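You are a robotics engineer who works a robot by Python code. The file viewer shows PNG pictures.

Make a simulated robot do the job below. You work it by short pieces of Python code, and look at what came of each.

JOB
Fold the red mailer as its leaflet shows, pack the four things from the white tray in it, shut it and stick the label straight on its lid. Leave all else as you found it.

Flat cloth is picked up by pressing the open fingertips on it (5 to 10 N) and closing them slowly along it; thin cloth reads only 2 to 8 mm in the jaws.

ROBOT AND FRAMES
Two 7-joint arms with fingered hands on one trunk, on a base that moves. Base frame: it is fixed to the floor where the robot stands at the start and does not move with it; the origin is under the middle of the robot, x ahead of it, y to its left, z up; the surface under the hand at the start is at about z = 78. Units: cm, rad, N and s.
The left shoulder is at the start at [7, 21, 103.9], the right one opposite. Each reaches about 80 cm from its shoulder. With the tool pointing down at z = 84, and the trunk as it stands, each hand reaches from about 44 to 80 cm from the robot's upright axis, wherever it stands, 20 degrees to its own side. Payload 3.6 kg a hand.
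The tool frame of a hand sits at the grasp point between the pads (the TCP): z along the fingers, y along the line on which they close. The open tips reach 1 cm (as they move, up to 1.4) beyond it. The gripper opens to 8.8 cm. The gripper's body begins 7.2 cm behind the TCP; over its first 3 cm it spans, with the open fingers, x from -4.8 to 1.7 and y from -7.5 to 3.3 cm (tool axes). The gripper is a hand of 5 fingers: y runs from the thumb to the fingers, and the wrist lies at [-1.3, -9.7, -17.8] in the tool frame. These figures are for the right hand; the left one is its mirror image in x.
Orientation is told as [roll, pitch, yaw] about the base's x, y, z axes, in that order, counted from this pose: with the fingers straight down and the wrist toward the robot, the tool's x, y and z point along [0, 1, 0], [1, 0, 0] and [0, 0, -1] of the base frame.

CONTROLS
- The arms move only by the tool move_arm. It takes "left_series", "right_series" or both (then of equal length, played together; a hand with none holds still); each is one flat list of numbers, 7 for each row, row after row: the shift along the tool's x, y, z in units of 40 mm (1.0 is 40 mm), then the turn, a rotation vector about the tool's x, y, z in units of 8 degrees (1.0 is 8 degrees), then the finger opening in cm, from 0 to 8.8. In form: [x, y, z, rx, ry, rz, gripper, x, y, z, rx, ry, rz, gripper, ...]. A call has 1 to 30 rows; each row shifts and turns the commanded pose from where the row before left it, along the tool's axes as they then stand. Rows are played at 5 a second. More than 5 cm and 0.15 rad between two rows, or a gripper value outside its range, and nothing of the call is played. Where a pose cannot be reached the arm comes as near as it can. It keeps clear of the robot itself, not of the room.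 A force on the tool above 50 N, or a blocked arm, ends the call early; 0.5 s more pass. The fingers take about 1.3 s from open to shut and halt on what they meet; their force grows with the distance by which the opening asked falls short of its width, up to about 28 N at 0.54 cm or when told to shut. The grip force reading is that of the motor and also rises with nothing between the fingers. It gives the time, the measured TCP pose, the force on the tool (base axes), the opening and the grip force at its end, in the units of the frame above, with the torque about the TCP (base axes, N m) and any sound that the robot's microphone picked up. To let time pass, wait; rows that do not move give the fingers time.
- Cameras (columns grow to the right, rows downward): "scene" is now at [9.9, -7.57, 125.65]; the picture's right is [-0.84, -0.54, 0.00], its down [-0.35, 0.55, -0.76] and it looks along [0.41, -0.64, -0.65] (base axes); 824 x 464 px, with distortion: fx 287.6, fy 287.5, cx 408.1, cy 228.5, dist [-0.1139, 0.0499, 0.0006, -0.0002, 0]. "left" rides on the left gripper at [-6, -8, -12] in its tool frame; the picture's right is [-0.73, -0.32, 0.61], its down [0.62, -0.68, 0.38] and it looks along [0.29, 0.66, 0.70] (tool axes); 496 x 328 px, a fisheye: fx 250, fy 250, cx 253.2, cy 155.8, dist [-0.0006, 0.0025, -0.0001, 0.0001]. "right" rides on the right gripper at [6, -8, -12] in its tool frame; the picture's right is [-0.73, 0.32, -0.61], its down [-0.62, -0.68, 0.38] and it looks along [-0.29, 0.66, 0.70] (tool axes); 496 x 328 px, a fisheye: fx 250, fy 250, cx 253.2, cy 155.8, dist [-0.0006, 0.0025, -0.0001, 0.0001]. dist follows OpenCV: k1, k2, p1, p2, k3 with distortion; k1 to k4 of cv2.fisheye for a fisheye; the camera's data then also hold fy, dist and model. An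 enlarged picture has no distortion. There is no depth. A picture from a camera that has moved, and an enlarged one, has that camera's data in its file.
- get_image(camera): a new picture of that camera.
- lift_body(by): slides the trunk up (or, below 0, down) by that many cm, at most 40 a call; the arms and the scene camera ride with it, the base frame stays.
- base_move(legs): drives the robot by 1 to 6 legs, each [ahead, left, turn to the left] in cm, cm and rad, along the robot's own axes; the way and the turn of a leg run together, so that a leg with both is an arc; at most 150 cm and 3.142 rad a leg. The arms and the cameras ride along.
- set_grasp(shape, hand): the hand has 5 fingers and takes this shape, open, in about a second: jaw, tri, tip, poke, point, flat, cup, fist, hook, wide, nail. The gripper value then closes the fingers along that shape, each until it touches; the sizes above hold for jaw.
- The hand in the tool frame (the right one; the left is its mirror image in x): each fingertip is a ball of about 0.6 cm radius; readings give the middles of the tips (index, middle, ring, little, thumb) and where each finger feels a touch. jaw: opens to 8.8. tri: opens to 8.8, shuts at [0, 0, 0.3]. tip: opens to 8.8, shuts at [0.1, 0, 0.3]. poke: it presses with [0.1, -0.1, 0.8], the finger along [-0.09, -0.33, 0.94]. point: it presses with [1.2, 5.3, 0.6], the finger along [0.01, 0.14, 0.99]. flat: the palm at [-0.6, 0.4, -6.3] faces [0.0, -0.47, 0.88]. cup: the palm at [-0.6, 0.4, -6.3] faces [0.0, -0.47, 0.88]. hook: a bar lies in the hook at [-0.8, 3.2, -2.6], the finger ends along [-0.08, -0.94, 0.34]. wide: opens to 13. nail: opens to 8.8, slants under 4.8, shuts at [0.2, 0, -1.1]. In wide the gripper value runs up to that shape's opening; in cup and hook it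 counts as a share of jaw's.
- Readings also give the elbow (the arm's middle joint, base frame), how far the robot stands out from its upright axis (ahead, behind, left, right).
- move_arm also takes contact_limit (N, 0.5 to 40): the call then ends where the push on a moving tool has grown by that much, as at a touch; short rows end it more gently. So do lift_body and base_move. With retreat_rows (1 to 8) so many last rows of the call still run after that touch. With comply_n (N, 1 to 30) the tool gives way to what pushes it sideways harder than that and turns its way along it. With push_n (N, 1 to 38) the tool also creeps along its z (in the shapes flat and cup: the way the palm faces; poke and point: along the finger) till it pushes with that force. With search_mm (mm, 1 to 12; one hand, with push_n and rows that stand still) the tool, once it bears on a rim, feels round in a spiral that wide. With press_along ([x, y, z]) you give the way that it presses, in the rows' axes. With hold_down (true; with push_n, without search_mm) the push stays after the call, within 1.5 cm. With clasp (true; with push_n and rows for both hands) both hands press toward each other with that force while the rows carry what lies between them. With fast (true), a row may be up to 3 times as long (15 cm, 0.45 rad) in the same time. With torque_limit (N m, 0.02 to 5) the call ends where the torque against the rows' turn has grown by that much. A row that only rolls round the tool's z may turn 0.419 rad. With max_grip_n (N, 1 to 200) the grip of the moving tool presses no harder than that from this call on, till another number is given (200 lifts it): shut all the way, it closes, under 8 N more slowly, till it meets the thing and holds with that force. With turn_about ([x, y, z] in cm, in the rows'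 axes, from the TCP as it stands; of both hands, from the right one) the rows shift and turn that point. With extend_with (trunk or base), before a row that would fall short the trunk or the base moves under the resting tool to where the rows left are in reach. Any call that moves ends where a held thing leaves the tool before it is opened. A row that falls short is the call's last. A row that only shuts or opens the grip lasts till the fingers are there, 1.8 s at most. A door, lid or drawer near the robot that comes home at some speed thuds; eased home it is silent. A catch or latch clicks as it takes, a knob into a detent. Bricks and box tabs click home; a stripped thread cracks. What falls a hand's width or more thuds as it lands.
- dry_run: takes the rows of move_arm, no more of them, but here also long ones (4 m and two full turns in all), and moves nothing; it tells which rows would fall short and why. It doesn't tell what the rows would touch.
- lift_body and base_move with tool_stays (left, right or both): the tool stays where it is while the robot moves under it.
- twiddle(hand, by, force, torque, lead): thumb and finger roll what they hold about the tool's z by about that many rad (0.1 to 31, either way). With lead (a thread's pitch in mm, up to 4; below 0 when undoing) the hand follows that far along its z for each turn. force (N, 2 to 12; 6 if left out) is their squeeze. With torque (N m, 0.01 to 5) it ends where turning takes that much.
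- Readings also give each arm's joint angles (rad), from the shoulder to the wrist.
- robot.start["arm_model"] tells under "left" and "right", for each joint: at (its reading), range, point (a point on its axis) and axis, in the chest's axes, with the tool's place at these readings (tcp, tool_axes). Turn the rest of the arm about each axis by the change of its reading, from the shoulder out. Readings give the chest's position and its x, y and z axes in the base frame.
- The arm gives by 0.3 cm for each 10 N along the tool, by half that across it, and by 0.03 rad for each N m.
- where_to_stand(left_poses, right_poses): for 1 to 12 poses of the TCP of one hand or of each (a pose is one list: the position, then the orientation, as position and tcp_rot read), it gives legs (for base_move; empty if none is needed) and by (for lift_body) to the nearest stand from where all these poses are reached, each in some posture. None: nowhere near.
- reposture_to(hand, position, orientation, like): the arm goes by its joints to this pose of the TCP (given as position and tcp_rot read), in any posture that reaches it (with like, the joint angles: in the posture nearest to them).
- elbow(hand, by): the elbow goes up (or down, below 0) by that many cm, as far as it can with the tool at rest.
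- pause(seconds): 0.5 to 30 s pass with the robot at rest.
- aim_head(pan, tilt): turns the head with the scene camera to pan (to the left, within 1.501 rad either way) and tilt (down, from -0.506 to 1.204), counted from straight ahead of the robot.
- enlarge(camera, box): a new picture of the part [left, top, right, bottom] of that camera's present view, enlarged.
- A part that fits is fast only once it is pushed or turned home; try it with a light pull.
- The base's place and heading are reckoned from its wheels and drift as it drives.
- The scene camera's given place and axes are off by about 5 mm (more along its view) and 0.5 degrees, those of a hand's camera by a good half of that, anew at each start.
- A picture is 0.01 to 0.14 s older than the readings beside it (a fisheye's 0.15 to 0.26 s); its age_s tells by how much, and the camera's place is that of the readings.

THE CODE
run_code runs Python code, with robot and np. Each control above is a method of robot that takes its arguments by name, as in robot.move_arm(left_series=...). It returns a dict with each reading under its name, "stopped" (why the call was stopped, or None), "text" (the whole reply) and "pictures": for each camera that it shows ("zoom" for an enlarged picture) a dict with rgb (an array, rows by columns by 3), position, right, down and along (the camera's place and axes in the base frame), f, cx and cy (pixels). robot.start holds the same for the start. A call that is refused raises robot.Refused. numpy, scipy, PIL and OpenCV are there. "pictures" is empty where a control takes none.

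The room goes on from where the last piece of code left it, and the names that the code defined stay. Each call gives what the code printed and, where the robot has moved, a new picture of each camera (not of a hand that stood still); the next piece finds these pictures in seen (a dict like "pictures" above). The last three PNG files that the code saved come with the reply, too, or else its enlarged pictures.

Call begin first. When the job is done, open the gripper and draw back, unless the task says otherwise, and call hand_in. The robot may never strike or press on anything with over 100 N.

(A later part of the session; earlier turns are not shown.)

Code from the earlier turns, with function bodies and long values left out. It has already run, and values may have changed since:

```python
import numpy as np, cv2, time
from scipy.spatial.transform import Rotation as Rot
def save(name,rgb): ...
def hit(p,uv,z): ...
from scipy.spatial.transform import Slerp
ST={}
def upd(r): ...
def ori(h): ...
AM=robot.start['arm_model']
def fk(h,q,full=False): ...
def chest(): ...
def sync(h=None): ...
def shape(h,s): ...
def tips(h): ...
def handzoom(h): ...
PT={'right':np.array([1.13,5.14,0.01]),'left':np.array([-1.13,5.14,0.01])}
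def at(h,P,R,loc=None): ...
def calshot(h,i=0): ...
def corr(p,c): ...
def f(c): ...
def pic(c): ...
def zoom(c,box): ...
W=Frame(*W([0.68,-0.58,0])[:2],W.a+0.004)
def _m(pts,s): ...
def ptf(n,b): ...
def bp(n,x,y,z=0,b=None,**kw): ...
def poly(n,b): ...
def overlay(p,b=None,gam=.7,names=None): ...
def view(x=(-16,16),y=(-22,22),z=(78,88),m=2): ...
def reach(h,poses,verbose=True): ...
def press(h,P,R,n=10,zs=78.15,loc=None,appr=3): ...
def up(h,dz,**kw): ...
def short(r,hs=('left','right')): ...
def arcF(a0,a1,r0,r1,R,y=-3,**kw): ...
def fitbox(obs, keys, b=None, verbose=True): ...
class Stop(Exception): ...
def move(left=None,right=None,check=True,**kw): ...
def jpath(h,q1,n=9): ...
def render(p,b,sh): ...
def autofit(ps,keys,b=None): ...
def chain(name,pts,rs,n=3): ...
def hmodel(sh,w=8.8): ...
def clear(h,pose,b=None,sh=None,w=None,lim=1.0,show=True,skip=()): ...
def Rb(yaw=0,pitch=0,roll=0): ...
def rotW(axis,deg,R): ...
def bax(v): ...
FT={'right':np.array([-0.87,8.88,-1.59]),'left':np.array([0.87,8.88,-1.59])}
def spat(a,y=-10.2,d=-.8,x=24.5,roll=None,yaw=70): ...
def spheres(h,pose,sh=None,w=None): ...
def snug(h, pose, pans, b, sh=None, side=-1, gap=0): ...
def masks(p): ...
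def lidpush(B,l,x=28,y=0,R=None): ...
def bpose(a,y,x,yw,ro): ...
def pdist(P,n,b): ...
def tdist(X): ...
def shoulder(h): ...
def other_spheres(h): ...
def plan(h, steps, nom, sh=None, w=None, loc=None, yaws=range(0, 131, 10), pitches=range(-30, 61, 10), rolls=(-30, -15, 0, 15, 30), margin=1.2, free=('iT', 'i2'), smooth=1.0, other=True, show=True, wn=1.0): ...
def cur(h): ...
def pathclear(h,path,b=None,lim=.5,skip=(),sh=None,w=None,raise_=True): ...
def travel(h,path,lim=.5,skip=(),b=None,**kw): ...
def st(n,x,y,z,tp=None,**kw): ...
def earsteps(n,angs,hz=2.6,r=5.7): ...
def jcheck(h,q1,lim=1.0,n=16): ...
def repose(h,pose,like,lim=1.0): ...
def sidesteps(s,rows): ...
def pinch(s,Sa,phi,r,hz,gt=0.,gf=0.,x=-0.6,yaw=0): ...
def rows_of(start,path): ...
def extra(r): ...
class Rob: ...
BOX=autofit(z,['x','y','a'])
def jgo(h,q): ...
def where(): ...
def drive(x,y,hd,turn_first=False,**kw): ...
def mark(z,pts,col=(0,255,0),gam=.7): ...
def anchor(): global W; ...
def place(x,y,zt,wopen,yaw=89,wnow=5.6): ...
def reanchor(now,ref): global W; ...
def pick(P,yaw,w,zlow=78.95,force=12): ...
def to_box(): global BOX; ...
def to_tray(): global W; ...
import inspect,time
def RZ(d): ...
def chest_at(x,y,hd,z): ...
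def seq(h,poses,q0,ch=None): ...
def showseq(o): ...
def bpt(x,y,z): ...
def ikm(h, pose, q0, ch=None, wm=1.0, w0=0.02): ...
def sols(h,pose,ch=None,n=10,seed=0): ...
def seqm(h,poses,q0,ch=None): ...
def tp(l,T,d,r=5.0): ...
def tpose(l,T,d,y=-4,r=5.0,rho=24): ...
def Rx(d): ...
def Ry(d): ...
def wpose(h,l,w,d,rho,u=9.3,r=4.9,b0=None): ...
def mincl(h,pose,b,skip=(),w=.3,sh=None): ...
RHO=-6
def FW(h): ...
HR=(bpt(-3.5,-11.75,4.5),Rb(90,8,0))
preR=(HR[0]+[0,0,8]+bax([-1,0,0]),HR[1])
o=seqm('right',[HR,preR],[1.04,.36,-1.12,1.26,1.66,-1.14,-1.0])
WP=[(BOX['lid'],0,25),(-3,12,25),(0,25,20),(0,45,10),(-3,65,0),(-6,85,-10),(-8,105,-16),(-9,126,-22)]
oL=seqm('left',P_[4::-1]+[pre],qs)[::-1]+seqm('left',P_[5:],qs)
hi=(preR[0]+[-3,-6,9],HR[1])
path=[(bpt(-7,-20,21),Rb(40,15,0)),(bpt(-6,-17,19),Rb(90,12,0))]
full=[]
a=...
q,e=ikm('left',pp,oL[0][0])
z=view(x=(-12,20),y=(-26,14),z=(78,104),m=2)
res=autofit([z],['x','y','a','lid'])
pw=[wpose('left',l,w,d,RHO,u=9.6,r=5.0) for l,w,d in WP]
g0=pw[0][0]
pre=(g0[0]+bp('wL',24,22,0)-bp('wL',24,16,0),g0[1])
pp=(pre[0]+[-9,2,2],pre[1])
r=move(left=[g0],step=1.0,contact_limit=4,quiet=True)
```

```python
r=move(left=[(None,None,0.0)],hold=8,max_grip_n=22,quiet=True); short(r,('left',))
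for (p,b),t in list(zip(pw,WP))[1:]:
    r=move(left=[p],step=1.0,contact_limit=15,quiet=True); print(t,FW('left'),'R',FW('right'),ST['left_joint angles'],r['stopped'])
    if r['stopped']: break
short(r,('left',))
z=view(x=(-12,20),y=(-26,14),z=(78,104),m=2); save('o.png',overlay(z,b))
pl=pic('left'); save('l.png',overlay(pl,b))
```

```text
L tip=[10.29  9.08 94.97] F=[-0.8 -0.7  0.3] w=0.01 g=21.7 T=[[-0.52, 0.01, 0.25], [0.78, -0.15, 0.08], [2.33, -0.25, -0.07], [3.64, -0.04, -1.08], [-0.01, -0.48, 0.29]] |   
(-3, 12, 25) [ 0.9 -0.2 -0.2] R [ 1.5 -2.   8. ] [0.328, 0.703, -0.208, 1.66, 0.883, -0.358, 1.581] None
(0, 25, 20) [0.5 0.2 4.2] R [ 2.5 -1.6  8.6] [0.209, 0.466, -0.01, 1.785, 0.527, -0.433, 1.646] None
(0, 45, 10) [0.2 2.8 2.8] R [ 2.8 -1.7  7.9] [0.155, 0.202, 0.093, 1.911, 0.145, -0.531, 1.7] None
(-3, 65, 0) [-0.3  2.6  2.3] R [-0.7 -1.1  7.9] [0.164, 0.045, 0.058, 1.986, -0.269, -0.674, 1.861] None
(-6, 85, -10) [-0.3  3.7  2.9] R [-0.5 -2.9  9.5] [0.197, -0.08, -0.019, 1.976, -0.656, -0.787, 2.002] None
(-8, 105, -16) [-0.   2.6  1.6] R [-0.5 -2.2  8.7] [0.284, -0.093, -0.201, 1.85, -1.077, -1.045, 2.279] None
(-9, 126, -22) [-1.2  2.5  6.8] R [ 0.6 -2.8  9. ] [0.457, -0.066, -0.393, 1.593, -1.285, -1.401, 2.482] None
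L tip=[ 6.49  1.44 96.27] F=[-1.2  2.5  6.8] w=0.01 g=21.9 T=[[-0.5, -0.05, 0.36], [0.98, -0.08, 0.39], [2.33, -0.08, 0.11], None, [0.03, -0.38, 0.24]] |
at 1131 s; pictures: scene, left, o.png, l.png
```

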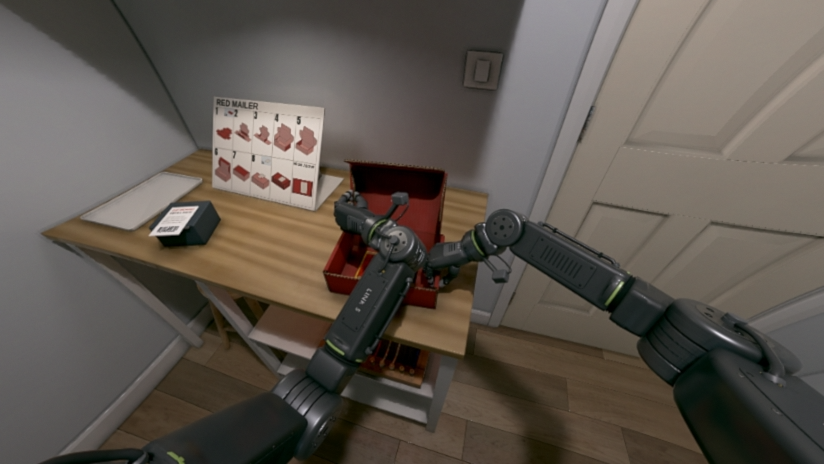

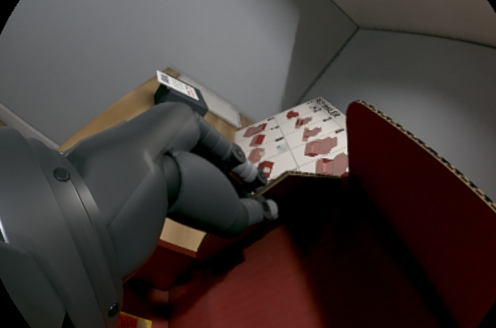

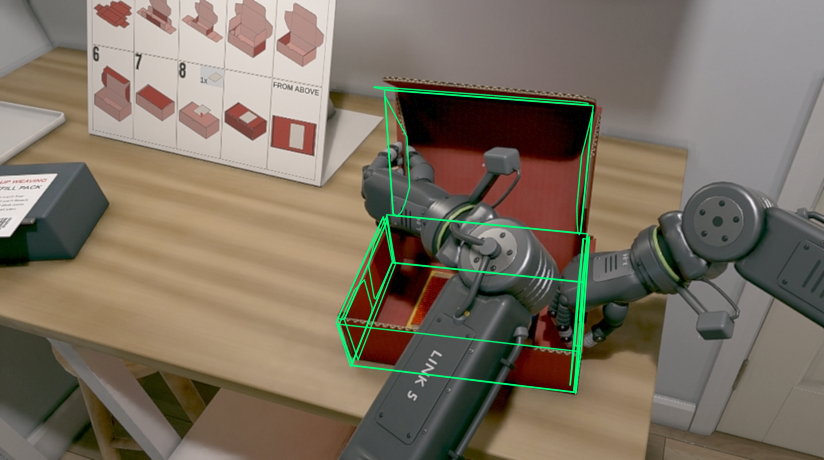

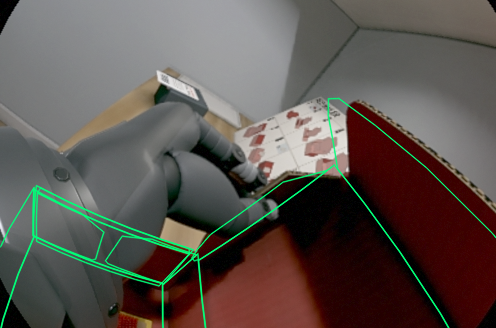

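```python
n_=ptf('wL',b)[0][:,2]
r=move(left=[(p[0]+n_*0.75,p[1])],step=.5,contact_limit=10,quiet=True); short(r,('left',)); print('   R',FW('right'))
upd(robot.pause(seconds=1.5))
l0=-9
p,b=wpose('left',l0,108,-12,RHO,u=9.6,r=5.0)
r=move(left=[p],step=1.0,quiet=True); print(FW('left'))
r=move(left=[(None,None,5.5)],hold=4,quiet=True); short(r,('left',))
r=move(left=[wpose('left',l0,100,-8,RHO,u=9.6,r=10)[0],wpose('left',-14,70,0,RHO,u=9.6,r=14)[0]],quiet=True)
z=view(x=(-12,20),y=(-26,14),z=(78,104),m=2)
BOX['wL']=86
res=autofit([z],['x','y','a','lid','wL']); save('o.png',overlay(z,res))
pl=pic('left'); save('l.png',overlay(pl,res))
```

```text
L tip=[ 7.04  1.   96.25] F=[-2.2  2.5  6.1] w=0.01 g=22.0 T=[[-0.43, -0.02, 0.37], [0.96, -0.12, 0.29], [2.29, -0.11, 0.11], None, [-0.07, -0.38, 0.23]] |   
   R [ 0.3 -1.   9.1]
[ 0.6  0.5 -0.7]
L tip=[ 5.33  5.71 96.53] F=[-0.7  0.4 -0.6] w=5.33 g=0.1 |   
fit {'x': 0.57, 'y': -7.67, 'a': 0.84, 'lid': -7.93, 'wL': 88.01} 6203
at 1140 s; pictures: scene, left, o.png, l.png
```

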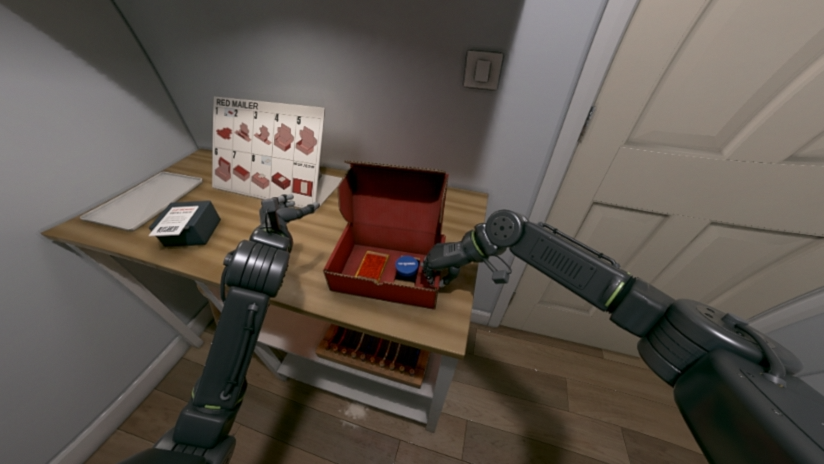

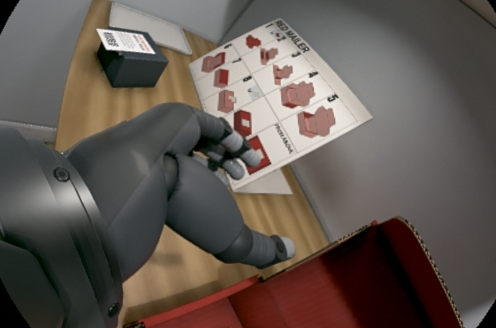

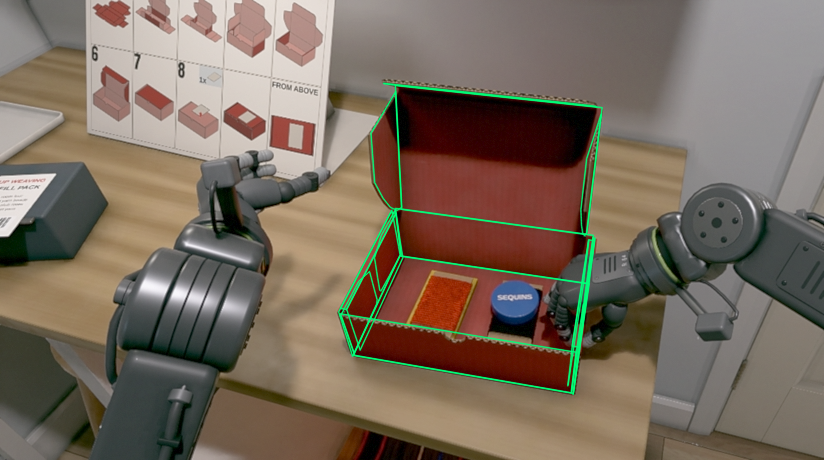

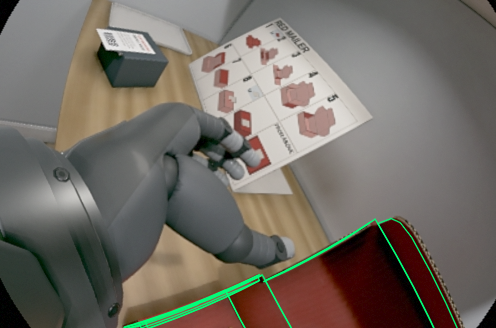

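```python
BOX.update(res)
r=move(right=[(None,None,4.5)],hold=4,quiet=True); sync()
r=travel('right',[(cur('right')[0]+[-1.5,0,7.5],cur('right')[1]),(bpt(-10,-15,16),Rb(60,25,0))],lim=.8,quiet=True)
r=travel('left',[(bpt(-4,24,22),Rb(-35,55,30))],lim=1.5,quiet=True)
print(ST['left_joint angles'],ST['right_joint angles'])
upd(robot.aim_head(pan=-0.1,tilt=0.75))
drive(-55,-1,0,tool_stays='both')
print(ST['left_joint angles'],ST['right_joint angles'],cur('left')[0],cur('right')[0])
z=view(x=(-12,20),y=(-26,14),z=(78,104),m=2)
res=autofit([z],['x','y','a','lid','wR','wL','B']); save('o.png',overlay(z,res)); save('z.png',z['rgb']); zA=z
```

```text
[-0.333, 1.166, 0.222, 2.084, -0.588, -0.152, 1.454] [1.031, 0.901, -1.182, 2.217, 0.956, -0.682, 0.36]
at [-55.   -1.4  -0. ] 
[0.307, 0.934, -0.616, 2.421, -0.456, -0.876, 0.969] [0.935, 1.422, -1.093, 2.054, 2.189, -0.578, -0.902] [-3.7910674  16.22206102 99.87      ] [ -9.0097088  -22.84734237  93.66      ]
fit {'x': 0.68, 'y': -7.62, 'a': 0.95, 'lid': -7.64, 'wR': 93.67, 'wL': 88.45, 'B': 84.18} 3783
at 1157 s; pictures: scene, right, left, o.png, z.png
```

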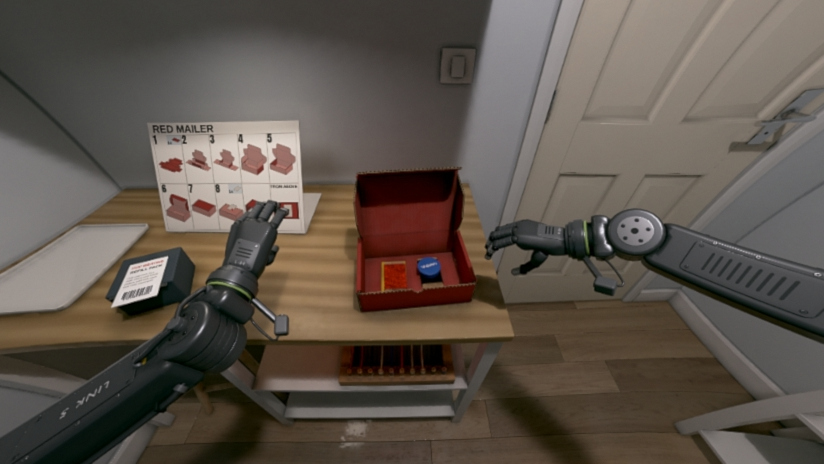

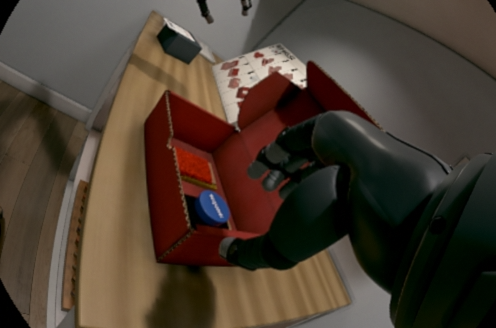

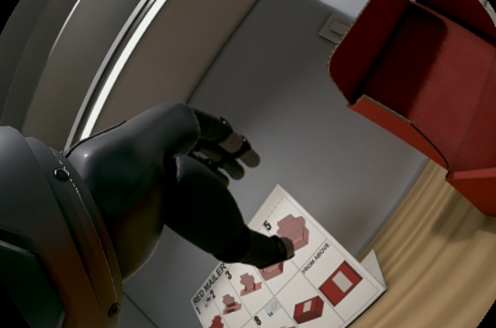

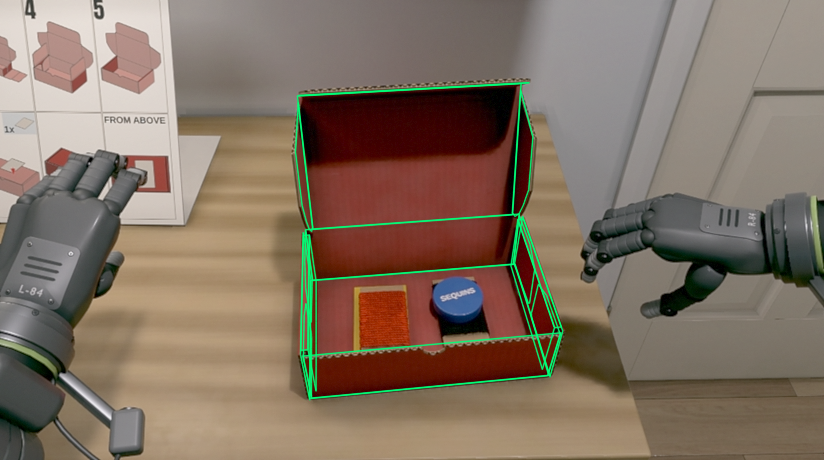

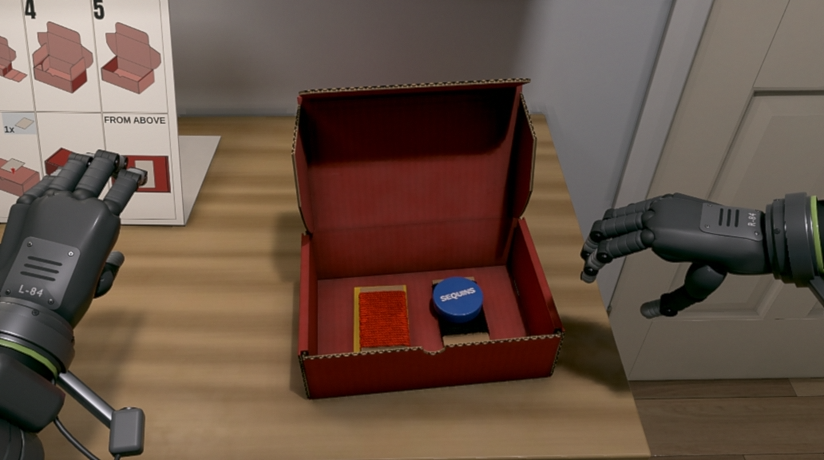

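```python
BOX.update(res)
pr=pic('right'); pl=pic('left')
zr=zoom('right',[130,45,400,275]); zl=zoom('left',[310,0,496,230])
res=autofit([zA,zr],['F','B','lid','T']); save('r.png',overlay(zr,res)); save('l.png',overlay(zl,res))
def th2lid(th,b=None): return 180-(b or BOX)['B']-th
LS=[(103,12.5),(90,12.5),(75,12),(60,11),(45,9),(33,7.5),(20,7.5),(0,7.5)]
steps=[st('lid',15.15+u,3,-.75,lid=th2lid(th),T=72 if th>35 else 95) for th,u in LS]
out=plan('left',steps,[(70,30,0)]*len(steps),sh='point',other=False)
print(type(out),len(out))
```

```text
fit {'F': 88.43, 'B': 84.35, 'lid': -7.28, 'T': 69.79} 7716
Traceback (most recent call last):
  File "code151", line 8, in <module>
    out=plan('left',steps,[(70,30,0)]*len(steps),sh='point',other=False)
ValueError: operands could not be broadcast together with shapes (700,3) (8,3)
at 1157 s; pictures: r.png, l.png
```

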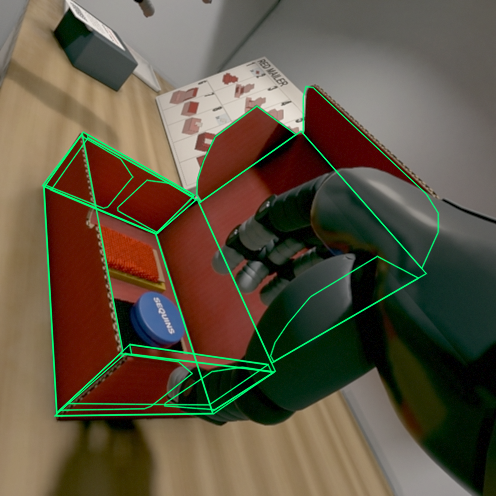

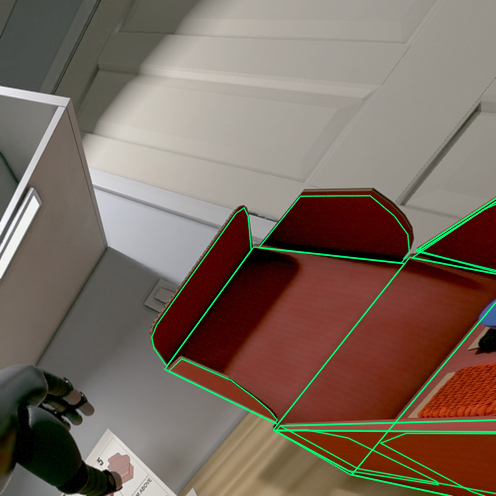

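```python
BOX.update(F=86.5,B=84.3,lid=-7.4,T=70)
o_=W.inv(zl['position']); 
for uv in [(107,247),(67,108)]:
    d=W.inv(hit(zl,uv,130.0)[0])-o_; 
    print(uv,[ (o_+d*(x-o_[0])/d[0]).round() for x in (41.5,20,10)])
for nom in [(70,30,0),(90,50,0),(50,10,0)]:
    out=plan('left',steps,nom,sh='point',other=False)
    o=seqm('left',out,[1.04,.6,-1.12,1.4,1.66,-1.0,-.3]); showseq(o)
```

```text
(107, 247) [array([ 42., -32., 143.]), array([ 20., -16., 127.]), array([ 10.,  -8., 119.])]
(67, 108) [array([ 42., -76., 196.]), array([ 20., -44., 161.]), array([ 10., -30., 145.])]
[((20, 60, -15), 0.8, 'i1'), ((20, 60, -15), 0.7, 'i1'), ((10, 60, 0), 0.4, 'i1'), ((80, 0, 15), 0.5, 't2'), ((80, 0, 15), 1.1, 't2'), ((80, 0, 15), 1.5, 't2'), ((80, 10, 15), 1.1, 't2'), ((80, 10, 15), 1.2, 'm2')]
    [ 0.83  0.27 -1.18  1.55 -0.81 -0.97  1.41] e=0.00 m=0.45(6)
    [ 0.72  0.27 -1.09  1.68 -0.83 -0.97  1.29] e=0.00 m=0.44(6)
    [ 0.63  0.3  -1.07  1.79 -0.85 -0.97  1.36] e=0.00 m=0.45(6)
    [ 1.55  0.25 -1.54  0.84  2.17 -1.3  -0.79] e=0.00 m=0.11(6)
    [ 1.63  0.27 -1.84  0.92  2.44 -1.14 -0.88] e=0.00 m=0.27(6)
    [ 1.6   0.27 -1.86  0.91  2.45 -1.11 -0.91] e=0.00 m=0.30(6)
    [ 1.46  0.37 -1.71  1.02  2.43 -1.02 -1.01] e=0.00 m=0.40(6)
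    [ 1.42  0.38 -1.72  1.03  2.42 -0.98 -1.03] e=0.00 m=0.43(6)
[((20, 60, -15), 0.8, 'i1'), ((20, 60, -15), 0.7, 'i1'), ((10, 60, 0), 0.4, 'i1'), ((80, 0, 15), 0.5, 't2'), ((90, 0, 0), 1.1, 't2'), ((90, 0, 0), 1.5, 't2'), ((90, 10, 0), 1.1, 't2'), ((90, 10, 0), 1.4, 't2')]
    [ 0.83  0.27 -1.18  1.55 -0.81 -0.97  1.41] e=0.00 m=0.45(6)
    [ 0.72  0.27 -1.09  1.68 -0.83 -0.97  1.29] e=0.00 m=0.44(6)
    [ 0.63  0.3  -1.07  1.79 -0.85 -0.97  1.36] e=0.00 m=0.45(6)
    [ 1.55  0.25 -1.54  0.84  2.17 -1.3  -0.79] e=0.00 m=0.11(6)
    [ 1.67  0.32 -1.84  1.07  2.32 -1.02 -1.04] e=0.00 m=0.40(6)
    [ 1.65  0.31 -1.89  1.06  2.36 -0.97 -1.08] e=0.00 m=0.44(6)
    [ 1.53  0.4  -1.79  1.13  2.41 -0.88 -1.2 ] e=0.00 m=0.45(5)
    [ 1.49  0.41 -1.8   1.15  2.4  -0.84 -1.23] e=0.00 m=0.46(5)
[((10, 60, 0), 0.8, 'i1'), ((10, 60, 0), 0.7, 'i1'), ((10, 60, 0), 0.4, 'i1'), ((80, 0, 15), 0.5, 't2'), ((80, 0, 15), 1.1, 't2'), ((80, 0, 0), 1.1, 't2'), ((70, 0, 0), 1.3, 't2'), ((70, 0, 0), 2.1, 't2')]
    [ 0.72  0.24 -1.03  1.56 -0.84 -0.83  1.43] e=0.00 m=0.58(6)
    [ 0.68  0.27 -1.04  1.68 -0.82 -0.9   1.37] e=0.00 m=0.51(6)
    [ 0.62  0.3  -1.06  1.79 -0.85 -0.96  1.36] e=0.00 m=0.46(6)
    [ 1.55  0.25 -1.53  0.84  2.17 -1.3  -0.79] e=0.00 m=0.11(6)
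    [ 1.63  0.27 -1.84  0.92  2.44 -1.14 -0.88] e=0.00 m=0.27(6)
    [ 1.7   0.38 -1.93  1.25  2.25 -0.8  -0.8 ] e=0.00 m=0.61(6)
    [ 1.79  0.41 -2.09  1.45  2.15 -0.57 -0.49] e=0.00 m=0.47(3)
    [ 1.75  0.41 -2.12  1.47  2.12 -0.52 -0.47] e=0.00 m=0.45(3)
at 1157 s; pictures: none, as the robot has not moved
```

```python
q=np.array(ST['left_joint angles']); p_,R_,pts=fk('left',q,True); pts=np.array(pts)
L1=np.linalg.norm(pts[3]-pts[1]); L2=np.linalg.norm(pts[5]-pts[3]); print(pts.round(1),L1,L2)
AX={h:np.array(AM[h]['tool_axes'])@np.array(AM[h]['axis'][6]) for h in('left','right')}; print(AX,{h:np.array(AM[h]['tool_axes']).T@np.array(AM[h]['axis'][6]) for h in('left','right')})
print(R_.T@(pts[5]-p_),R_.T@(pts[6]-p_))
for sh in('flat','point'):
    print(sh,[(m[0],tuple(np.round(m[1],1)),round(m[2],2)) for m in hmodel(sh,8.8) if m[0] not in('palm',)])
print(FT,PT)
```

```text
00e-05, 6.0182706e-01, 7.9867382e-01])} {'left': array([ 0.00351594, -0.60533338, -0.79600859]), 'right': array([-0.00385363,  0.60573285,  0.79570687])}
[  1.26104059  -9.68565476 -17.78834304] [  1.26179   -6.381386 -13.396428]
flat [('flange', (np.float64(-1.3), np.float64(-4.6), np.float64(-12.2)), 3.2), ('link', (np.float64(-1.3), np.float64(-7.2), np.float64(-15.0)), 3.2), ('wrist', (np.float64(-1.3), np.float64(-9.7), np.float64(-17.8)), 4.2), ('cam', (np.float64(6.0), np.float64(-8.3), np.float64(-12.5)), 2.0), ('cam', (np.float64(3.5), np.float64(-6.5), np.float64(-12.0)), 0.8), ('i0', (np.float64(0.8), np.float64(2.9), np.float64(-6.5)), np.float64(0.7)), ('i0', (np.float64(0.8), np.float64(3.7), np.float64(-5.7)), np.float64(0.68)), ('i0', (np.float64(0.9), np.float64(4.5), np.float64(-4.9)), np.float64(0.66)), ('i0', (np.float64(0.9), np.float64(5.3), np.float64(-4.1)), np.float64(0.64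)), ('i0', (np.float64(1.0), np.float64(6.1), np.float64(-3.3)), np.float64(0.62)), ('i0', (np.float64(1.0), np.float64(6.9), np.float64(-2.5)), np.float64(0.6)), ('iT', (np.float64(1.0), np.float64(7.8), np.float64(-1.7)), 0.58), ('m0', (np.float64(-0.9), np.float64(3.0), np.float64(-6.6)), np.float64(0.7)), ('m0', (np.float64(-0.9), np.float64(4.0), np.float64(-5.8)), np.float64(0.68)), ('m0', (np.float64(-0.9), np.float64(5.0), np.float64(-4.9)), np.float64(0.66)), ('m0', (np.float64(-0.9), np.float64(5.9), np.float64(-4.1)), np.float64(0.64)), ('m0', (np.float64(-0.9), np.float64(6.9), np.float64(-3.3)), np.float64(0.62)), ('m0', (np.float64(-0.9), np.float64(7.9), np.float64(-2.4)), np.float64(0.6)), ('mT', (np.float64(-0.9), np.float64(8.9), np.float64(-1.6)), 0.58), ('r0', (np.float64(-2.4), np.float64(2.7), np.float64(-6.8)), np.float64(0.7)), ('r0', (np.float64(-2.5), np.float64(3.6), np.float64(-6.0)), np.float64(0.68)), ('r0', (np.float64(-2.5), np.float64(4.5), np.float64(-5.2)), np.float64(0.66)), ('r0', (np.float64(-2.6), np.float64(5.4), np.float64(-4.4)), np.float64(0.64)), ('r0', (np.float64(-2.6), np.float64(6.3), np.float64(-3.6)), np.float64(0.62)), ('r0', (np.float64(-2.7), np.float64(7.3), np.float64(-2.8)), np.float64(0.6)), ('rT', (np.float64(-2.7), np.float64(8.2), np.float64(-2.0)), 0.58), ('l0', (np.float64(-3.9), np.float64(2.0), np.float64(-7.2)), np.float64(0.7)), ('l0', (np.float64(-4.0), np.float64(2.7), np.float64(-6.5)), np.float64(0.68)), ('l0', (np.float64(-4.1), np.float64(3.5), np.float64(-5.8)), np.float64(0.66)), ('l0', (np.float64(-4.2), np.float64(4.2), np.float64(-5.1)), np.float64(0.64)), ('l0', (np.float64(-4.4), np.float64(4.9), np.float64(-4.4)), np.float64(0.62)), ('l0', (np.float64(-4.5), np.float64(5.7), np.float64(-3.8)),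 np.float64(0.6)), ('lT', (np.float64(-4.6), np.float64(6.4), np.float64(-3.1)), 0.58), ('t0', (np.float64(1.0), np.float64(-1.8), np.float64(-7.2)), np.float64(1.1)), ('t0', (np.float64(1.4), np.float64(-1.2), np.float64(-6.8)), np.float64(1.06)), ('t0', (np.float64(1.8), np.float64(-0.5), np.float64(-6.4)), np.float64(1.02)), ('t0', (np.float64(2.2), np.float64(0.2), np.float64(-6.0)), np.float64(0.99)), ('t1', (np.float64(2.6), np.float64(0.8), np.float64(-5.6)), np.float64(0.95)), ('t1', (np.float64(2.8), np.float64(1.8), np.float64(-5.2)), np.float64(0.89)), ('t1', (np.float64(3.1), np.float64(2.8), np.float64(-4.7)), np.float64(0.82)), ('t1', (np.float64(3.3), np.float64(3.8), np.float64(-4.3)), np.float64(0.76)), ('tT', (np.float64(3.5), np.float64(4.7), np.float64(-3.8)), 0.7)]
point [('flange', (np.float64(-1.3), np.float64(-4.6), np.float64(-12.2)), 3.2), ('link', (np.float64(-1.3), np.float64(-7.2), np.float64(-15.0)), 3.2), ('wrist', (np.float64(-1.3), np.float64(-9.7), np.float64(-17.8)), 4.2), ('cam', (np.float64(6.0), np.float64(-8.3), np.float64(-12.5)), 2.0), ('cam', (np.float64(3.5), np.float64(-6.5), np.float64(-12.0)), 0.8), ('i0', (np.float64(0.8), np.float64(2.9), np.float64(-6.5)), np.float64(0.7)), ('i0', (np.float64(0.9), np.float64(3.5), np.float64(-5.3)), np.float64(0.68)), ('i0', (np.float64(0.9), np.float64(4.0), np.float64(-4.1)), np.float64(0.67)), ('i1', (np.float64(1.0), np.float64(4.6), np.float64(-2.9)), np.float64(0.65)), ('i1', (np.float64(1.0), np.float64(4.8), np.float64(-2.3)), np.float64(0.64)), ('i1', (np.float64(1.1), np.float64(4.9), np.float64(-1.8)), np.float64(0.63)), ('i2', (np.float64(1.1), np.float64(5.1), np.float64(-1.2)), np.float64(0.62)), ('i2', (np.float64(1.1), np.float64(5.1), np.float64(-0.8)), np.float64(0.61)),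 ('i2', (np.float64(1.1), np.float64(5.1), np.float64(-0.4)), np.float64(0.59)), ('iT', (np.float64(1.1), np.float64(5.1), np.float64(0.0)), 0.58), ('m0', (np.float64(-0.9), np.float64(3.0), np.float64(-6.6)), np.float64(0.7)), ('m0', (np.float64(-0.9), np.float64(2.9), np.float64(-5.3)), np.float64(0.68)), ('m0', (np.float64(-0.9), np.float64(2.7), np.float64(-3.9)), np.float64(0.67)), ('m1', (np.float64(-0.9), np.float64(2.6), np.float64(-2.6)), np.float64(0.65)), ('m1', (np.float64(-0.9), np.float64(1.8), np.float64(-2.6)), np.float64(0.64)), ('m1', (np.float64(-0.8), np.float64(1.1), np.float64(-2.7)), np.float64(0.63)), ('m2', (np.float64(-0.8), np.float64(0.3), np.float64(-2.7)), np.float64(0.62)), ('m2', (np.float64(-0.8), np.float64(0.0), np.float64(-3.3)), np.float64(0.61)), ('m2', (np.float64(-0.7), np.float64(-0.2), np.float64(-4.0)), np.float64(0.59)), ('mT', (np.float64(-0.7), np.float64(-0.5), np.float64(-4.6)), 0.58), ('r0', (np.float64(-2.4), np.float64(2.7), np.float64(-6.8)), np.float64(0.7)), ('r0', (np.float64(-2.4), np.float64(2.7), np.float64(-5.6)), np.float64(0.68)), ('r0', (np.float64(-2.4), np.float64(2.6), np.float64(-4.3)), np.float64(0.67)), ('r1', (np.float64(-2.4), np.float64(2.6), np.float64(-3.1)), np.float64(0.65)), ('r1', (np.float64(-2.4), np.float64(1.8), np.float64(-3.1)), np.float64(0.64)), ('r1', (np.float64(-2.3), np.float64(1.1), np.float64(-3.2)), np.float64(0.63)), ('r2', (np.float64(-2.3), np.float64(0.3), np.float64(-3.2)), np.float64(0.62)), ('r2', (np.float64(-2.3), np.float64(0.0), np.float64(-3.8)), np.float64(0.61)), ('r2', (np.float64(-2.2), np.float64(-0.2), np.float64(-4.3)), np.float64(0.59)), ('rT', (np.float64(-2.2), np.float64(-0.5), np.float64(-4.8)), 0.58), ('l0', (np.float64(-3.9), np.float64(2.0), np.float64(-7.2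)), np.float64(0.7)), ('l0', (np.float64(-3.9), np.float64(2.2), np.float64(-6.1)), np.float64(0.68)), ('l0', (np.float64(-3.9), np.float64(2.4), np.float64(-5.0)), np.float64(0.67)), ('l1', (np.float64(-3.9), np.float64(2.6), np.float64(-3.9)), np.float64(0.65)), ('l1', (np.float64(-3.9), np.float64(1.8), np.float64(-3.9)), np.float64(0.64)), ('l1', (np.float64(-3.8), np.float64(1.1), np.float64(-4.0)), np.float64(0.63)), ('l2', (np.float64(-3.8), np.float64(0.3), np.float64(-4.0)), np.float64(0.62)), ('l2', (np.float64(-3.8), np.float64(0.0), np.float64(-4.4)), np.float64(0.61)), ('l2', (np.float64(-3.7), np.float64(-0.2), np.float64(-4.8)), np.float64(0.59)), ('lT', (np.float64(-3.7), np.float64(-0.5), np.float64(-5.2)), 0.58), ('t0', (np.float64(1.0), np.float64(-1.8), np.float64(-7.2)), np.float64(1.1)), ('t0', (np.float64(1.2), np.float64(-1.6), np.float64(-6.2)), np.float64(1.05)), ('t0', (np.float64(1.4), np.float64(-1.3), np.float64(-5.3)), np.float64(1.0)), ('t1', (np.float64(1.6), np.float64(-1.1), np.float64(-4.3)), np.float64(0.95)), ('t1', (np.float64(1.6), np.float64(-0.4), np.float64(-3.6)), np.float64(0.87)), ('t1', (np.float64(1.6), np.float64(0.4), np.float64(-2.9)), np.float64(0.8)), ('t2', (np.float64(1.6), np.float64(1.1), np.float64(-2.2)), np.float64(0.72)), ('t2', (np.float64(1.6), np.float64(1.6), np.float64(-2.2)), np.float64(0.71)), ('t2', (np.float64(1.5), np.float64(2.1), np.float64(-2.2)), np.float64(0.71)), ('tT', (np.float64(1.5), np.float64(2.6), np.float64(-2.2)), 0.7)]
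{'right': array([-0.87,  8.88, -1.59]), 'left': array([ 0.87,  8.88, -1.59])} {'right': array([1.13, 5.14, 0.01]), 'left': array([-1.13,  5.14,  0.01])}
at 1157 s; pictures: none, as the robot has not moved
```

```python
print(L1,L2,pts[1])
FA=np.array([0,.605,.796]); WR={'left':np.array([1.3,-9.7,-17.8]),'right':np.array([-1.3,-9.7,-17.8])}
def armcost(h,Pw,Rw_,ch=None):
    # Pw (n,3) TCP in W, Rw_ (n,3,3) in W -> smallest wrist bend (deg) over outward elbows, and reach
    c,C=ch or chest(); S=W.inv(C@np.array(fk(h,np.zeros(7)+.1,True)[2][1])+c); sg=1 if h=='left' else -1
    Wp=Pw+Rw_@WR[h]; d=Wp-S; D=np.linalg.norm(d,axis=1); e=d/D[:,None]; Dc=np.minimum(D,L1+L2-.1)
    a=(L1**2-L2**2+Dc**2)/(2*Dc); rr=np.sqrt(np.maximum(L1**2-a**2,0))
    out=np.cross([0,0,1],e)*sg; out/=np.linalg.norm(out,axis=1)[:,None]; upv=np.cross(e,out)*sg
    ax=Rw_@FA; best=np.full(len(D),180.)
    for an in np.radians([-85,-60,-30,0,25,50]):
        E=S+e*a[:,None]+rr[:,None]*(np.cos(an)*out+np.sin(an)*upv); f=Wp-E; f/=np.linalg.norm(f,axis=1)[:,None]
        best=np.minimum(best,np.degrees(np.arccos(np.clip((f*ax).sum(1),-1,1))))
    return best,D
def lidplan(h,LS,sh,w=8.8,y=3,tipsn=('iT',),ch=None,show=True,wpad=0,G=None,smooth=1):
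    sg=-1 if h=='left' else 1; M=hmodel(sh,w); L=np.array([m[1] for m in M],float)*[sg,1,1]; r_=np.array([m[2] for m in M]); nm=np.array([m[0] for m in M])
    G=G or [(a,p,ro) for a in range(0,131,10) for p in range(-40,81,10) for ro in range(-60,61,15)]
    Rs=np.array([W.R.T@Rb(sg*a,p,sg*ro) for a,p,ro in G]); rel=np.einsum('gij,sj->gsi',Rs,L); ti=np.where(np.isin(nm,tipsn))[0]
    near=np.array([any(n[0]==t[0] and (n[1] in '2T' or np.linalg.norm(L[i]-L[list(nm).index(t)])<2.4) for t in tipsn) for i,n in enumerate(nm)])
    Cs=[];Ps=[];info=[]
    for th,u,T_ in LS:
        b=dict(BOX,lid=th2lid(th),T=T_); Rl,tl=ptf('lid',b); no=-Rl[:,2]; yy=y if np.isscalar(y) else y[len(Cs)]
        hts=rel[:,ti]@no; k=ti[hts.argmin(1)]; P=bp('lid',15.15+u,yy,-.73,b)-rel[np.arange(len(G)),k]; X=P[:,None]+rel
        Lc=(X-tl)@Rl; ins=(Lc[...,0]>15.15)&(Lc[...,0]<30.2)&(np.abs(Lc[...,1])<11.05)&(Lc[...,2]>0)
        d=np.minimum.reduce([pdist(X,n,b) for n in('T','wL','wR','B','SL','SR','F')]+[tdist(X)])-r_
        dl=np.where(ins,-2,pdist(X,'lid',b)-r_); dl=dl+near*(1.0)+(np.char.endswith(nm,'0')|np.char.endswith(nm,'1'))*.3*np.isin([n[0] for n in nm],[t[0] for t in tipsn]); d=np.minimum(d,dl); dm=d.min(1)
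        q6,D=armcost(h,P,Rs,ch)
        c=30*np.maximum(0,1-dm)**2+np.maximum(0,q6-55)**2*.03+np.maximum(0,D-54)**2*.5+np.maximum(0,31-D)**2*.5
        if wpad: c+=wpad*np.maximum(0,.5-(Rs@np.array([0,1,0]))@no)*(th<50)
        Cs.append(c);Ps.append(P);info.append((dm,nm[d.argmin(1)],q6,D,nm[k]))
    tr=np.einsum('aij,bij->ab',Rs,Rs); A=np.degrees(np.arccos(np.clip((tr-1)/2,-1,1))); S=smooth*(A/15)**2
    acc=Cs[0];bk=[]
    for c in Cs[1:]:
        T=acc[:,None]+S; bk.append(T.argmin(0)); acc=T.min(0)+c
    idx=[int(acc.argmin())]
    for k in bk[::-1]: idx.append(int(k[idx[-1]]))
    idx=idx[::-1]
    if show:
        print(sh,'cost',round(float(acc.min()),1))
        for i,g in enumerate(idx): print('  ',LS[i],G[g],round(float(info[i][0][g]),1),info[i][1][g],'q6',int(info[i][2][g]),'D',int(info[i][3][g]),info[i][4][g])
    return [(Ps[i][g],W.R@Rs[g]) for i,g in enumerate(idx)]
LS=[(103,12.5,70),(90,12.5,70),(75,12,70),(60,11,70),(45,9,70),(33,7.5,80),(20,7.5,95),(0,7.5,85)]
t0=time.time()
o1=lidplan('left',LS,'point',y=4); o2=lidplan('left',LS,'flat',y=4,tipsn=('iT','mT','rT')); o3=lidplan('left',LS,'jaw',y=4,tipsn=('iT','mT','rT')); print(time.time()-t0)
```

```text
30.816625123337566 29.265821661828486 [ 6.82138648e+00  2.12099962e+01 -1.22201325e-02]
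point cost 251.7
   (103, 12.5, 70) (0, -30, 15) -0.8 tT q6 75 D 58 iT
   (90, 12.5, 70) (10, -30, 15) -0.4 m1 q6 72 D 57 iT
   (75, 12, 70) (0, -40, 15) 0.1 m1 q6 78 D 56 iT
   (60, 11, 70) (0, -40, 15) 0.6 m1 q6 70 D 54 iT
   (45, 9, 70) (10, -30, 15) 1.0 iT q6 53 D 50 iT
   (33, 7.5, 80) (10, -30, 15) 1.0 iT q6 51 D 50 iT
   (20, 7.5, 95) (10, -30, 15) 1.0 iT q6 48 D 49 iT
   (0, 7.5, 85) (10, -30, 15) 1.0 iT q6 45 D 49 iT
flat cost 169.3
   (103, 12.5, 70) (40, -20, 45) -0.5 i0 q6 79 D 58 iT
   (90, 12.5, 70) (40, -20, 45) -0.2 i0 q6 69 D 56 iT
   (75, 12, 70) (30, -30, 30) 0.4 i0 q6 64 D 53 iT
   (60, 11, 70) (30, -30, 30) 0.6 lT q6 57 D 50 iT
   (45, 9, 70) (20, -30, 15) 1.0 lT q6 52 D 48 iT
   (33, 7.5, 80) (20, -30, 15) 1.0 mT q6 50 D 47 mT
   (20, 7.5, 95) (20, -30, 15) 1.0 mT q6 47 D 47 mT
   (0, 7.5, 85) (20, -30, 15) 1.0 mT q6 43 D 46 mT
jaw cost 44.2
   (103, 12.5, 70) (10, -30, 45) 0.3 lT q6 62 D 57 rT
   (90, 12.5, 70) (10, -30, 45) 0.3 lT q6 54 D 55 rT
   (75, 12, 70) (20, -30, 30) 1.0 mT q6 64 D 55 mT
   (60, 11, 70) (20, -30, 30) 1.0 lT q6 56 D 52 mT
   (45, 9, 70) (10, -30, 15) 1.0 mT q6 55 D 51 mT
   (33, 7.5, 80) (10, -30, 15) 1.0 mT q6 53 D 51 mT
   (20, 7.5, 95) (10, -30, 15) 1.0 mT q6 50 D 50 mT
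   (0, 7.5, 85) (10, -20, 15) 0.9 lT q6 34 D 46 rT
14.445393323898315
at 1157 s; pictures: none, as the robot has not moved
```

```python
LS=[(103,13.5,70),(90,13.5,70),(75,13,70),(60,11.5,70),(45,9.5,70),(33,7.5,80),(20,7.5,95),(0,7.5,85)]
for stand in [(-50,-1,0,112),(-50,-1,0,118)]:
    ch=chest_at(*stand); print(stand)
    for y in (3,8.5):
        o3=lidplan('left',LS,'jaw',y=y,tipsn=('iT','mT','rT','lT'),ch=ch)
```

```text
(-50, -1, 0, 112)
jaw cost 4.8
   (103, 13.5, 70) (0, -40, 45) 0.7 mT q6 56 D 54 rT
   (90, 13.5, 70) (0, -40, 45) 0.8 mT q6 50 D 52 lT
   (75, 13, 70) (0, -40, 45) 1.0 lT q6 44 D 49 lT
   (60, 11.5, 70) (0, -40, 45) 1.0 lT q6 37 D 46 lT
   (45, 9.5, 70) (0, -40, 45) 1.0 rT q6 32 D 45 lT
   (33, 7.5, 80) (0, -40, 45) 1.0 rT q6 29 D 45 lT
   (20, 7.5, 95) (0, -40, 45) 1.0 rT q6 26 D 44 lT
   (0, 7.5, 85) (0, -40, 45) 1.0 rT q6 23 D 44 lT
jaw cost 3.4
   (103, 13.5, 70) (30, -10, 60) 0.8 i1 q6 51 D 52 iT
   (90, 13.5, 70) (40, 0, 60) 0.9 i2 q6 57 D 51 iT
   (75, 13, 70) (40, 0, 60) 1.0 iT q6 50 D 48 iT
   (60, 11.5, 70) (40, 10, 60) 1.0 mT q6 43 D 45 mT
   (45, 9.5, 70) (40, 10, 60) 1.0 rT q6 40 D 44 rT
   (33, 7.5, 80) (50, 10, 60) 1.0 rT q6 56 D 48 rT
   (20, 7.5, 95) (50, 10, 60) 0.9 l2 q6 54 D 48 rT
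   (0, 7.5, 85) (50, 10, 60) 1.0 lT q6 50 D 47 lT
(-50, -1, 0, 118)
jaw cost 4.6
   (103, 13.5, 70) (0, -40, 45) 0.7 mT q6 50 D 54 rT
   (90, 13.5, 70) (0, -40, 45) 0.8 mT q6 44 D 51 lT
   (75, 13, 70) (0, -40, 45) 1.0 lT q6 37 D 48 lT
   (60, 11.5, 70) (0, -40, 45) 1.0 lT q6 30 D 46 lT
   (45, 9.5, 70) (0, -40, 45) 1.0 rT q6 26 D 45 lT
   (33, 7.5, 80) (0, -40, 45) 1.0 rT q6 24 D 46 lT
   (20, 7.5, 95) (0, -40, 45) 1.0 rT q6 21 D 45 lT
   (0, 7.5, 85) (0, -40, 45) 1.0 rT q6 18 D 45 lT
jaw cost 3.4
   (103, 13.5, 70) (30, -10, 60) 0.8 i1 q6 50 D 52 iT
   (90, 13.5, 70) (40, 0, 60) 0.9 i2 q6 56 D 52 iT
   (75, 13, 70) (40, 0, 60) 1.0 iT q6 50 D 49 iT
   (60, 11.5, 70) (40, 10, 60) 1.0 mT q6 44 D 47 mT
   (45, 9.5, 70) (40, 10, 60) 1.0 rT q6 41 D 46 rT
   (33, 7.5, 80) (40, 10, 60) 0.9 lT q6 43 D 47 rT
   (20, 7.5, 95) (40, 10, 60) 1.0 lT q6 39 D 46 lT
   (0, 7.5, 85) (40, 10, 60) 0.9 tT q6 39 D 46 lT
at 1157 s; pictures: none, as the robot has not moved
```

```python
r=upd(robot.lift_body(by=float(118-chest()[0][2]))); sync()
drive(-50,-1.4,0)
upd(robot.aim_head(pan=-0.1,tilt=0.85))
z=view(x=(-12,20),y=(-26,14),z=(78,104),m=2)
res=autofit([z],['x','y','a','lid']); BOX.update(res); save('o.png',overlay(z))
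def tipat(h,P,R,w,k=1):
    # pose that puts finger k's tip centre (0 index,1 middle,2 ring,4 thumb) at P for opening w in jaw
    M=hmodel('jaw',w); n=['iT','mT','rT','lT','tT'][k]; l=np.array([m[1] for m in M if m[0]==n][0],float)*[(-1 if h=='left' else 1),1,1]
    return at(h,P,R,l)
RS=Rb(0,48,0)@Ry(0)
for Rtry in [Rb(0,48,0),Rb(0,48,0)@Ry(20),Rb(15,48,0)]:
    S_=tipat('right',bp('F',-7.65-5.3,3,-.73),Rtry,3.0)
    print(mincl('right',S_,dict(BOX,lid=th2lid(33)),skip=('F',),w=3)); clear('right',S_,w=3,lim=.5)
    showseq(seq('right',[S_],[.3,.5,-.5,2.2,0,-.8,.5]))
print(ST['right_joint angles'],ST['left_joint angles'])
```

```text
at [-50.2  -1.    0.2] 
fit {'x': 0.64, 'y': -7.58, 'a': 0.92, 'lid': -6.37} 5688
(1.7, 'table', 'tT')
   [('F', {'mT': -0.0, 'iT': 0.0, 'm2': 0.1})]
    [-0.08  0.38 -1.02  1.97 -1.33 -1.06  1.49] e=0.00 m=0.36(6)
(1.9, 'table', 'tT')
   [('F', {'rT': -0.1, 'r2': -0.0, 'mT': -0.0})]
    [-0.13  0.53 -0.91  2.01 -1.35 -0.7   1.84] e=0.00 m=0.50(4)
(1.7, 'table', 'tT')
   [('F', {'rT': -0.2, 'r2': -0.1, 'mT': -0.0})]
    [-0.18  0.48 -0.85  2.04 -1.29 -0.66  1.49] e=0.00 m=0.48(4)
[0.93, 1.424, -1.087, 2.054, 2.187, -0.578, -0.901] [0.309, 0.934, -0.618, 2.423, -0.456, -0.878, 0.97]
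at 1162 s; pictures: scene, right, left, o.png
```

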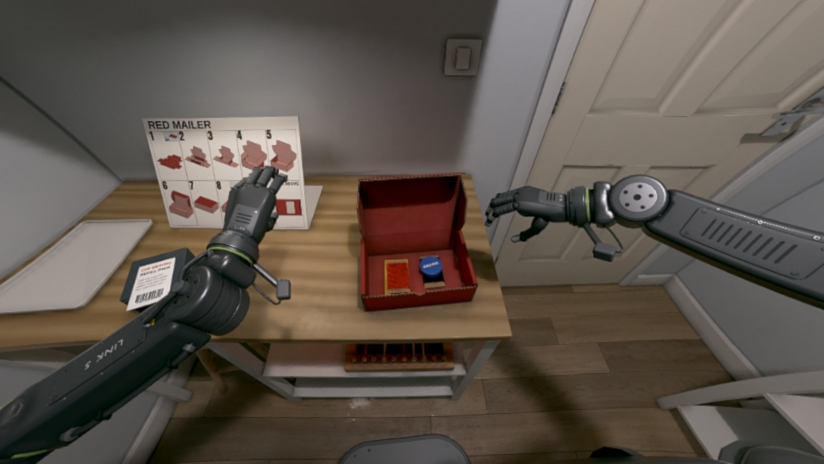

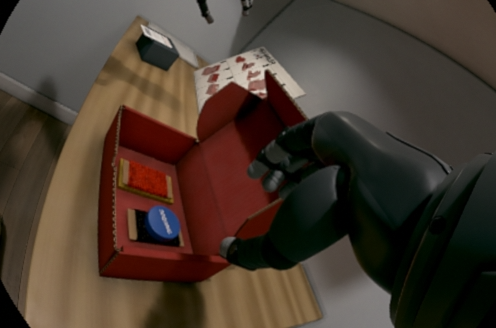

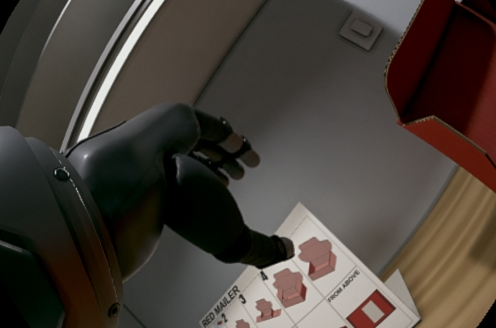

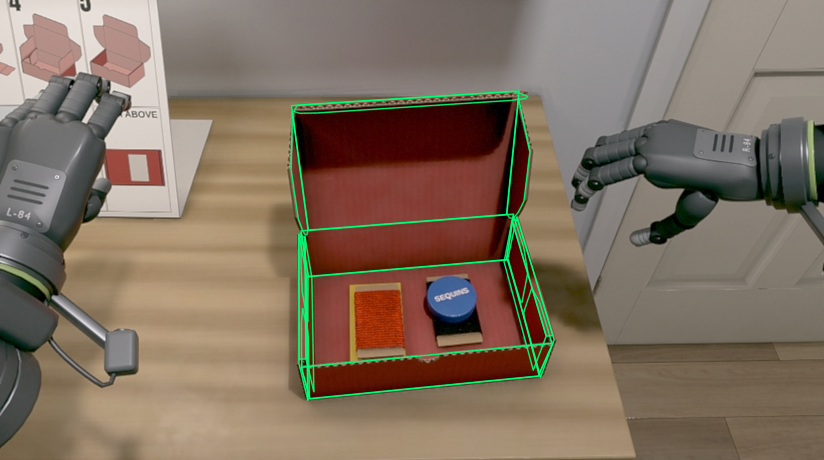

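```python
def dens(h,path,n=4):
    full=[]; a=cur(h)
    for p in path:
        for t in np.linspace(0,1,n+1)[1:]: full.append((a[0]+(np.asarray(p[0])-a[0])*t,Slerp([0,1],Rot.from_matrix([a[1],p[1]]))(t).as_matrix()))
        a=(np.asarray(p[0]),p[1])
    return full
RS=Rb(0,42,0)@Ry(15)
S_=tipat('right',bp('F',-7.65-5.3,3,-.85),RS,3.0)
path=[(bpt(-9,-16,20),Rb(25,15,0),3.0),(bpt(-13,-3,12),Rb(5,25,0)@Ry(8)),(S_[0]+bax([-2.5,0,.5]),RS)]
showseq(seq('right',dens('right',path,3),ST['right_joint angles']))
r=travel('right',path,lim=1.0,quiet=True); print(ST['right_joint angles'],W.inv(np.array(ST['right_elbow'])))
r=move(right=[S_],step=.5,contact_limit=3,quiet=True); short(r,('right',))
LS=[(103,13.3,70),(90,13.3,70),(75,13,70),(60,12,70),(48,11,70),(38,10.5,70)]
LS[0]=(180-BOX['B']-BOX['lid'],13.3,70)
G=[(a,p,ro) for a in range(0,61,10) for p in range(-45,21,5) for ro in range(20,66,5)]
oA=lidplan('left',LS,'jaw',y=3,tipsn=('iT','mT','rT','lT'),G=G,smooth=3)
showseq(seqm('left',oA,[1.2,.4,-1.2,1.2,1.5,-.9,0]))
```

```text
[ 0.93  1.5  -1.12  2.2   1.76 -0.44 -0.38] e=0.00 m=0.31(4)
    [ 0.9   1.55 -1.12  2.35  1.14 -0.48  0.33] e=0.00 m=0.17(4)
    [ 0.89  1.55 -1.12  2.47  0.76 -0.68  0.82] e=0.00 m=0.04(4)
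    [ 1.3   1.41 -1.72  2.49  0.33 -0.75  1.26] e=1.71 m=0.02(4)
    [ 1.22  1.19 -1.86  2.49 -0.1  -0.99  1.65] e=2.73 m=0.02(4)
    [ 0.9   0.93 -1.76  2.49 -0.37 -1.39  1.73] e=1.56 m=0.02(4)
    [ 0.67  0.87 -1.66  2.44 -0.59 -1.39  1.7 ] e=0.00 m=0.02(6)
    [ 0.6   0.77 -1.7   2.31 -0.8  -1.39  1.79] e=0.00 m=0.02(6)
    [ 0.53  0.67 -1.72  2.14 -0.99 -1.39  1.88] e=0.00 m=0.02(6)
Traceback (most recent call last):
  File "code157", line 11, in <module>
    r=travel('right',path,lim=1.0,quiet=True); print(ST['right_joint angles'],W.inv(np.array(ST['right_elbow'])))
  File "code24", line 10, in move
    raise Stop([l[:420] for l in r['text'].split('\n') if 'short' in l])
Stop: ['right hand would fall short: row 7, 8, 9, 10, 11, 12, 13, 14 (row 7: joint 4 at its end (1 is at the shoulder); short by 1.0 cm and 0.017 rad; another posture of the arm reaches the last pose; with extend_with the robot looks for a place from which the rows are in reach)']
at 1162 s; pictures: scene
```

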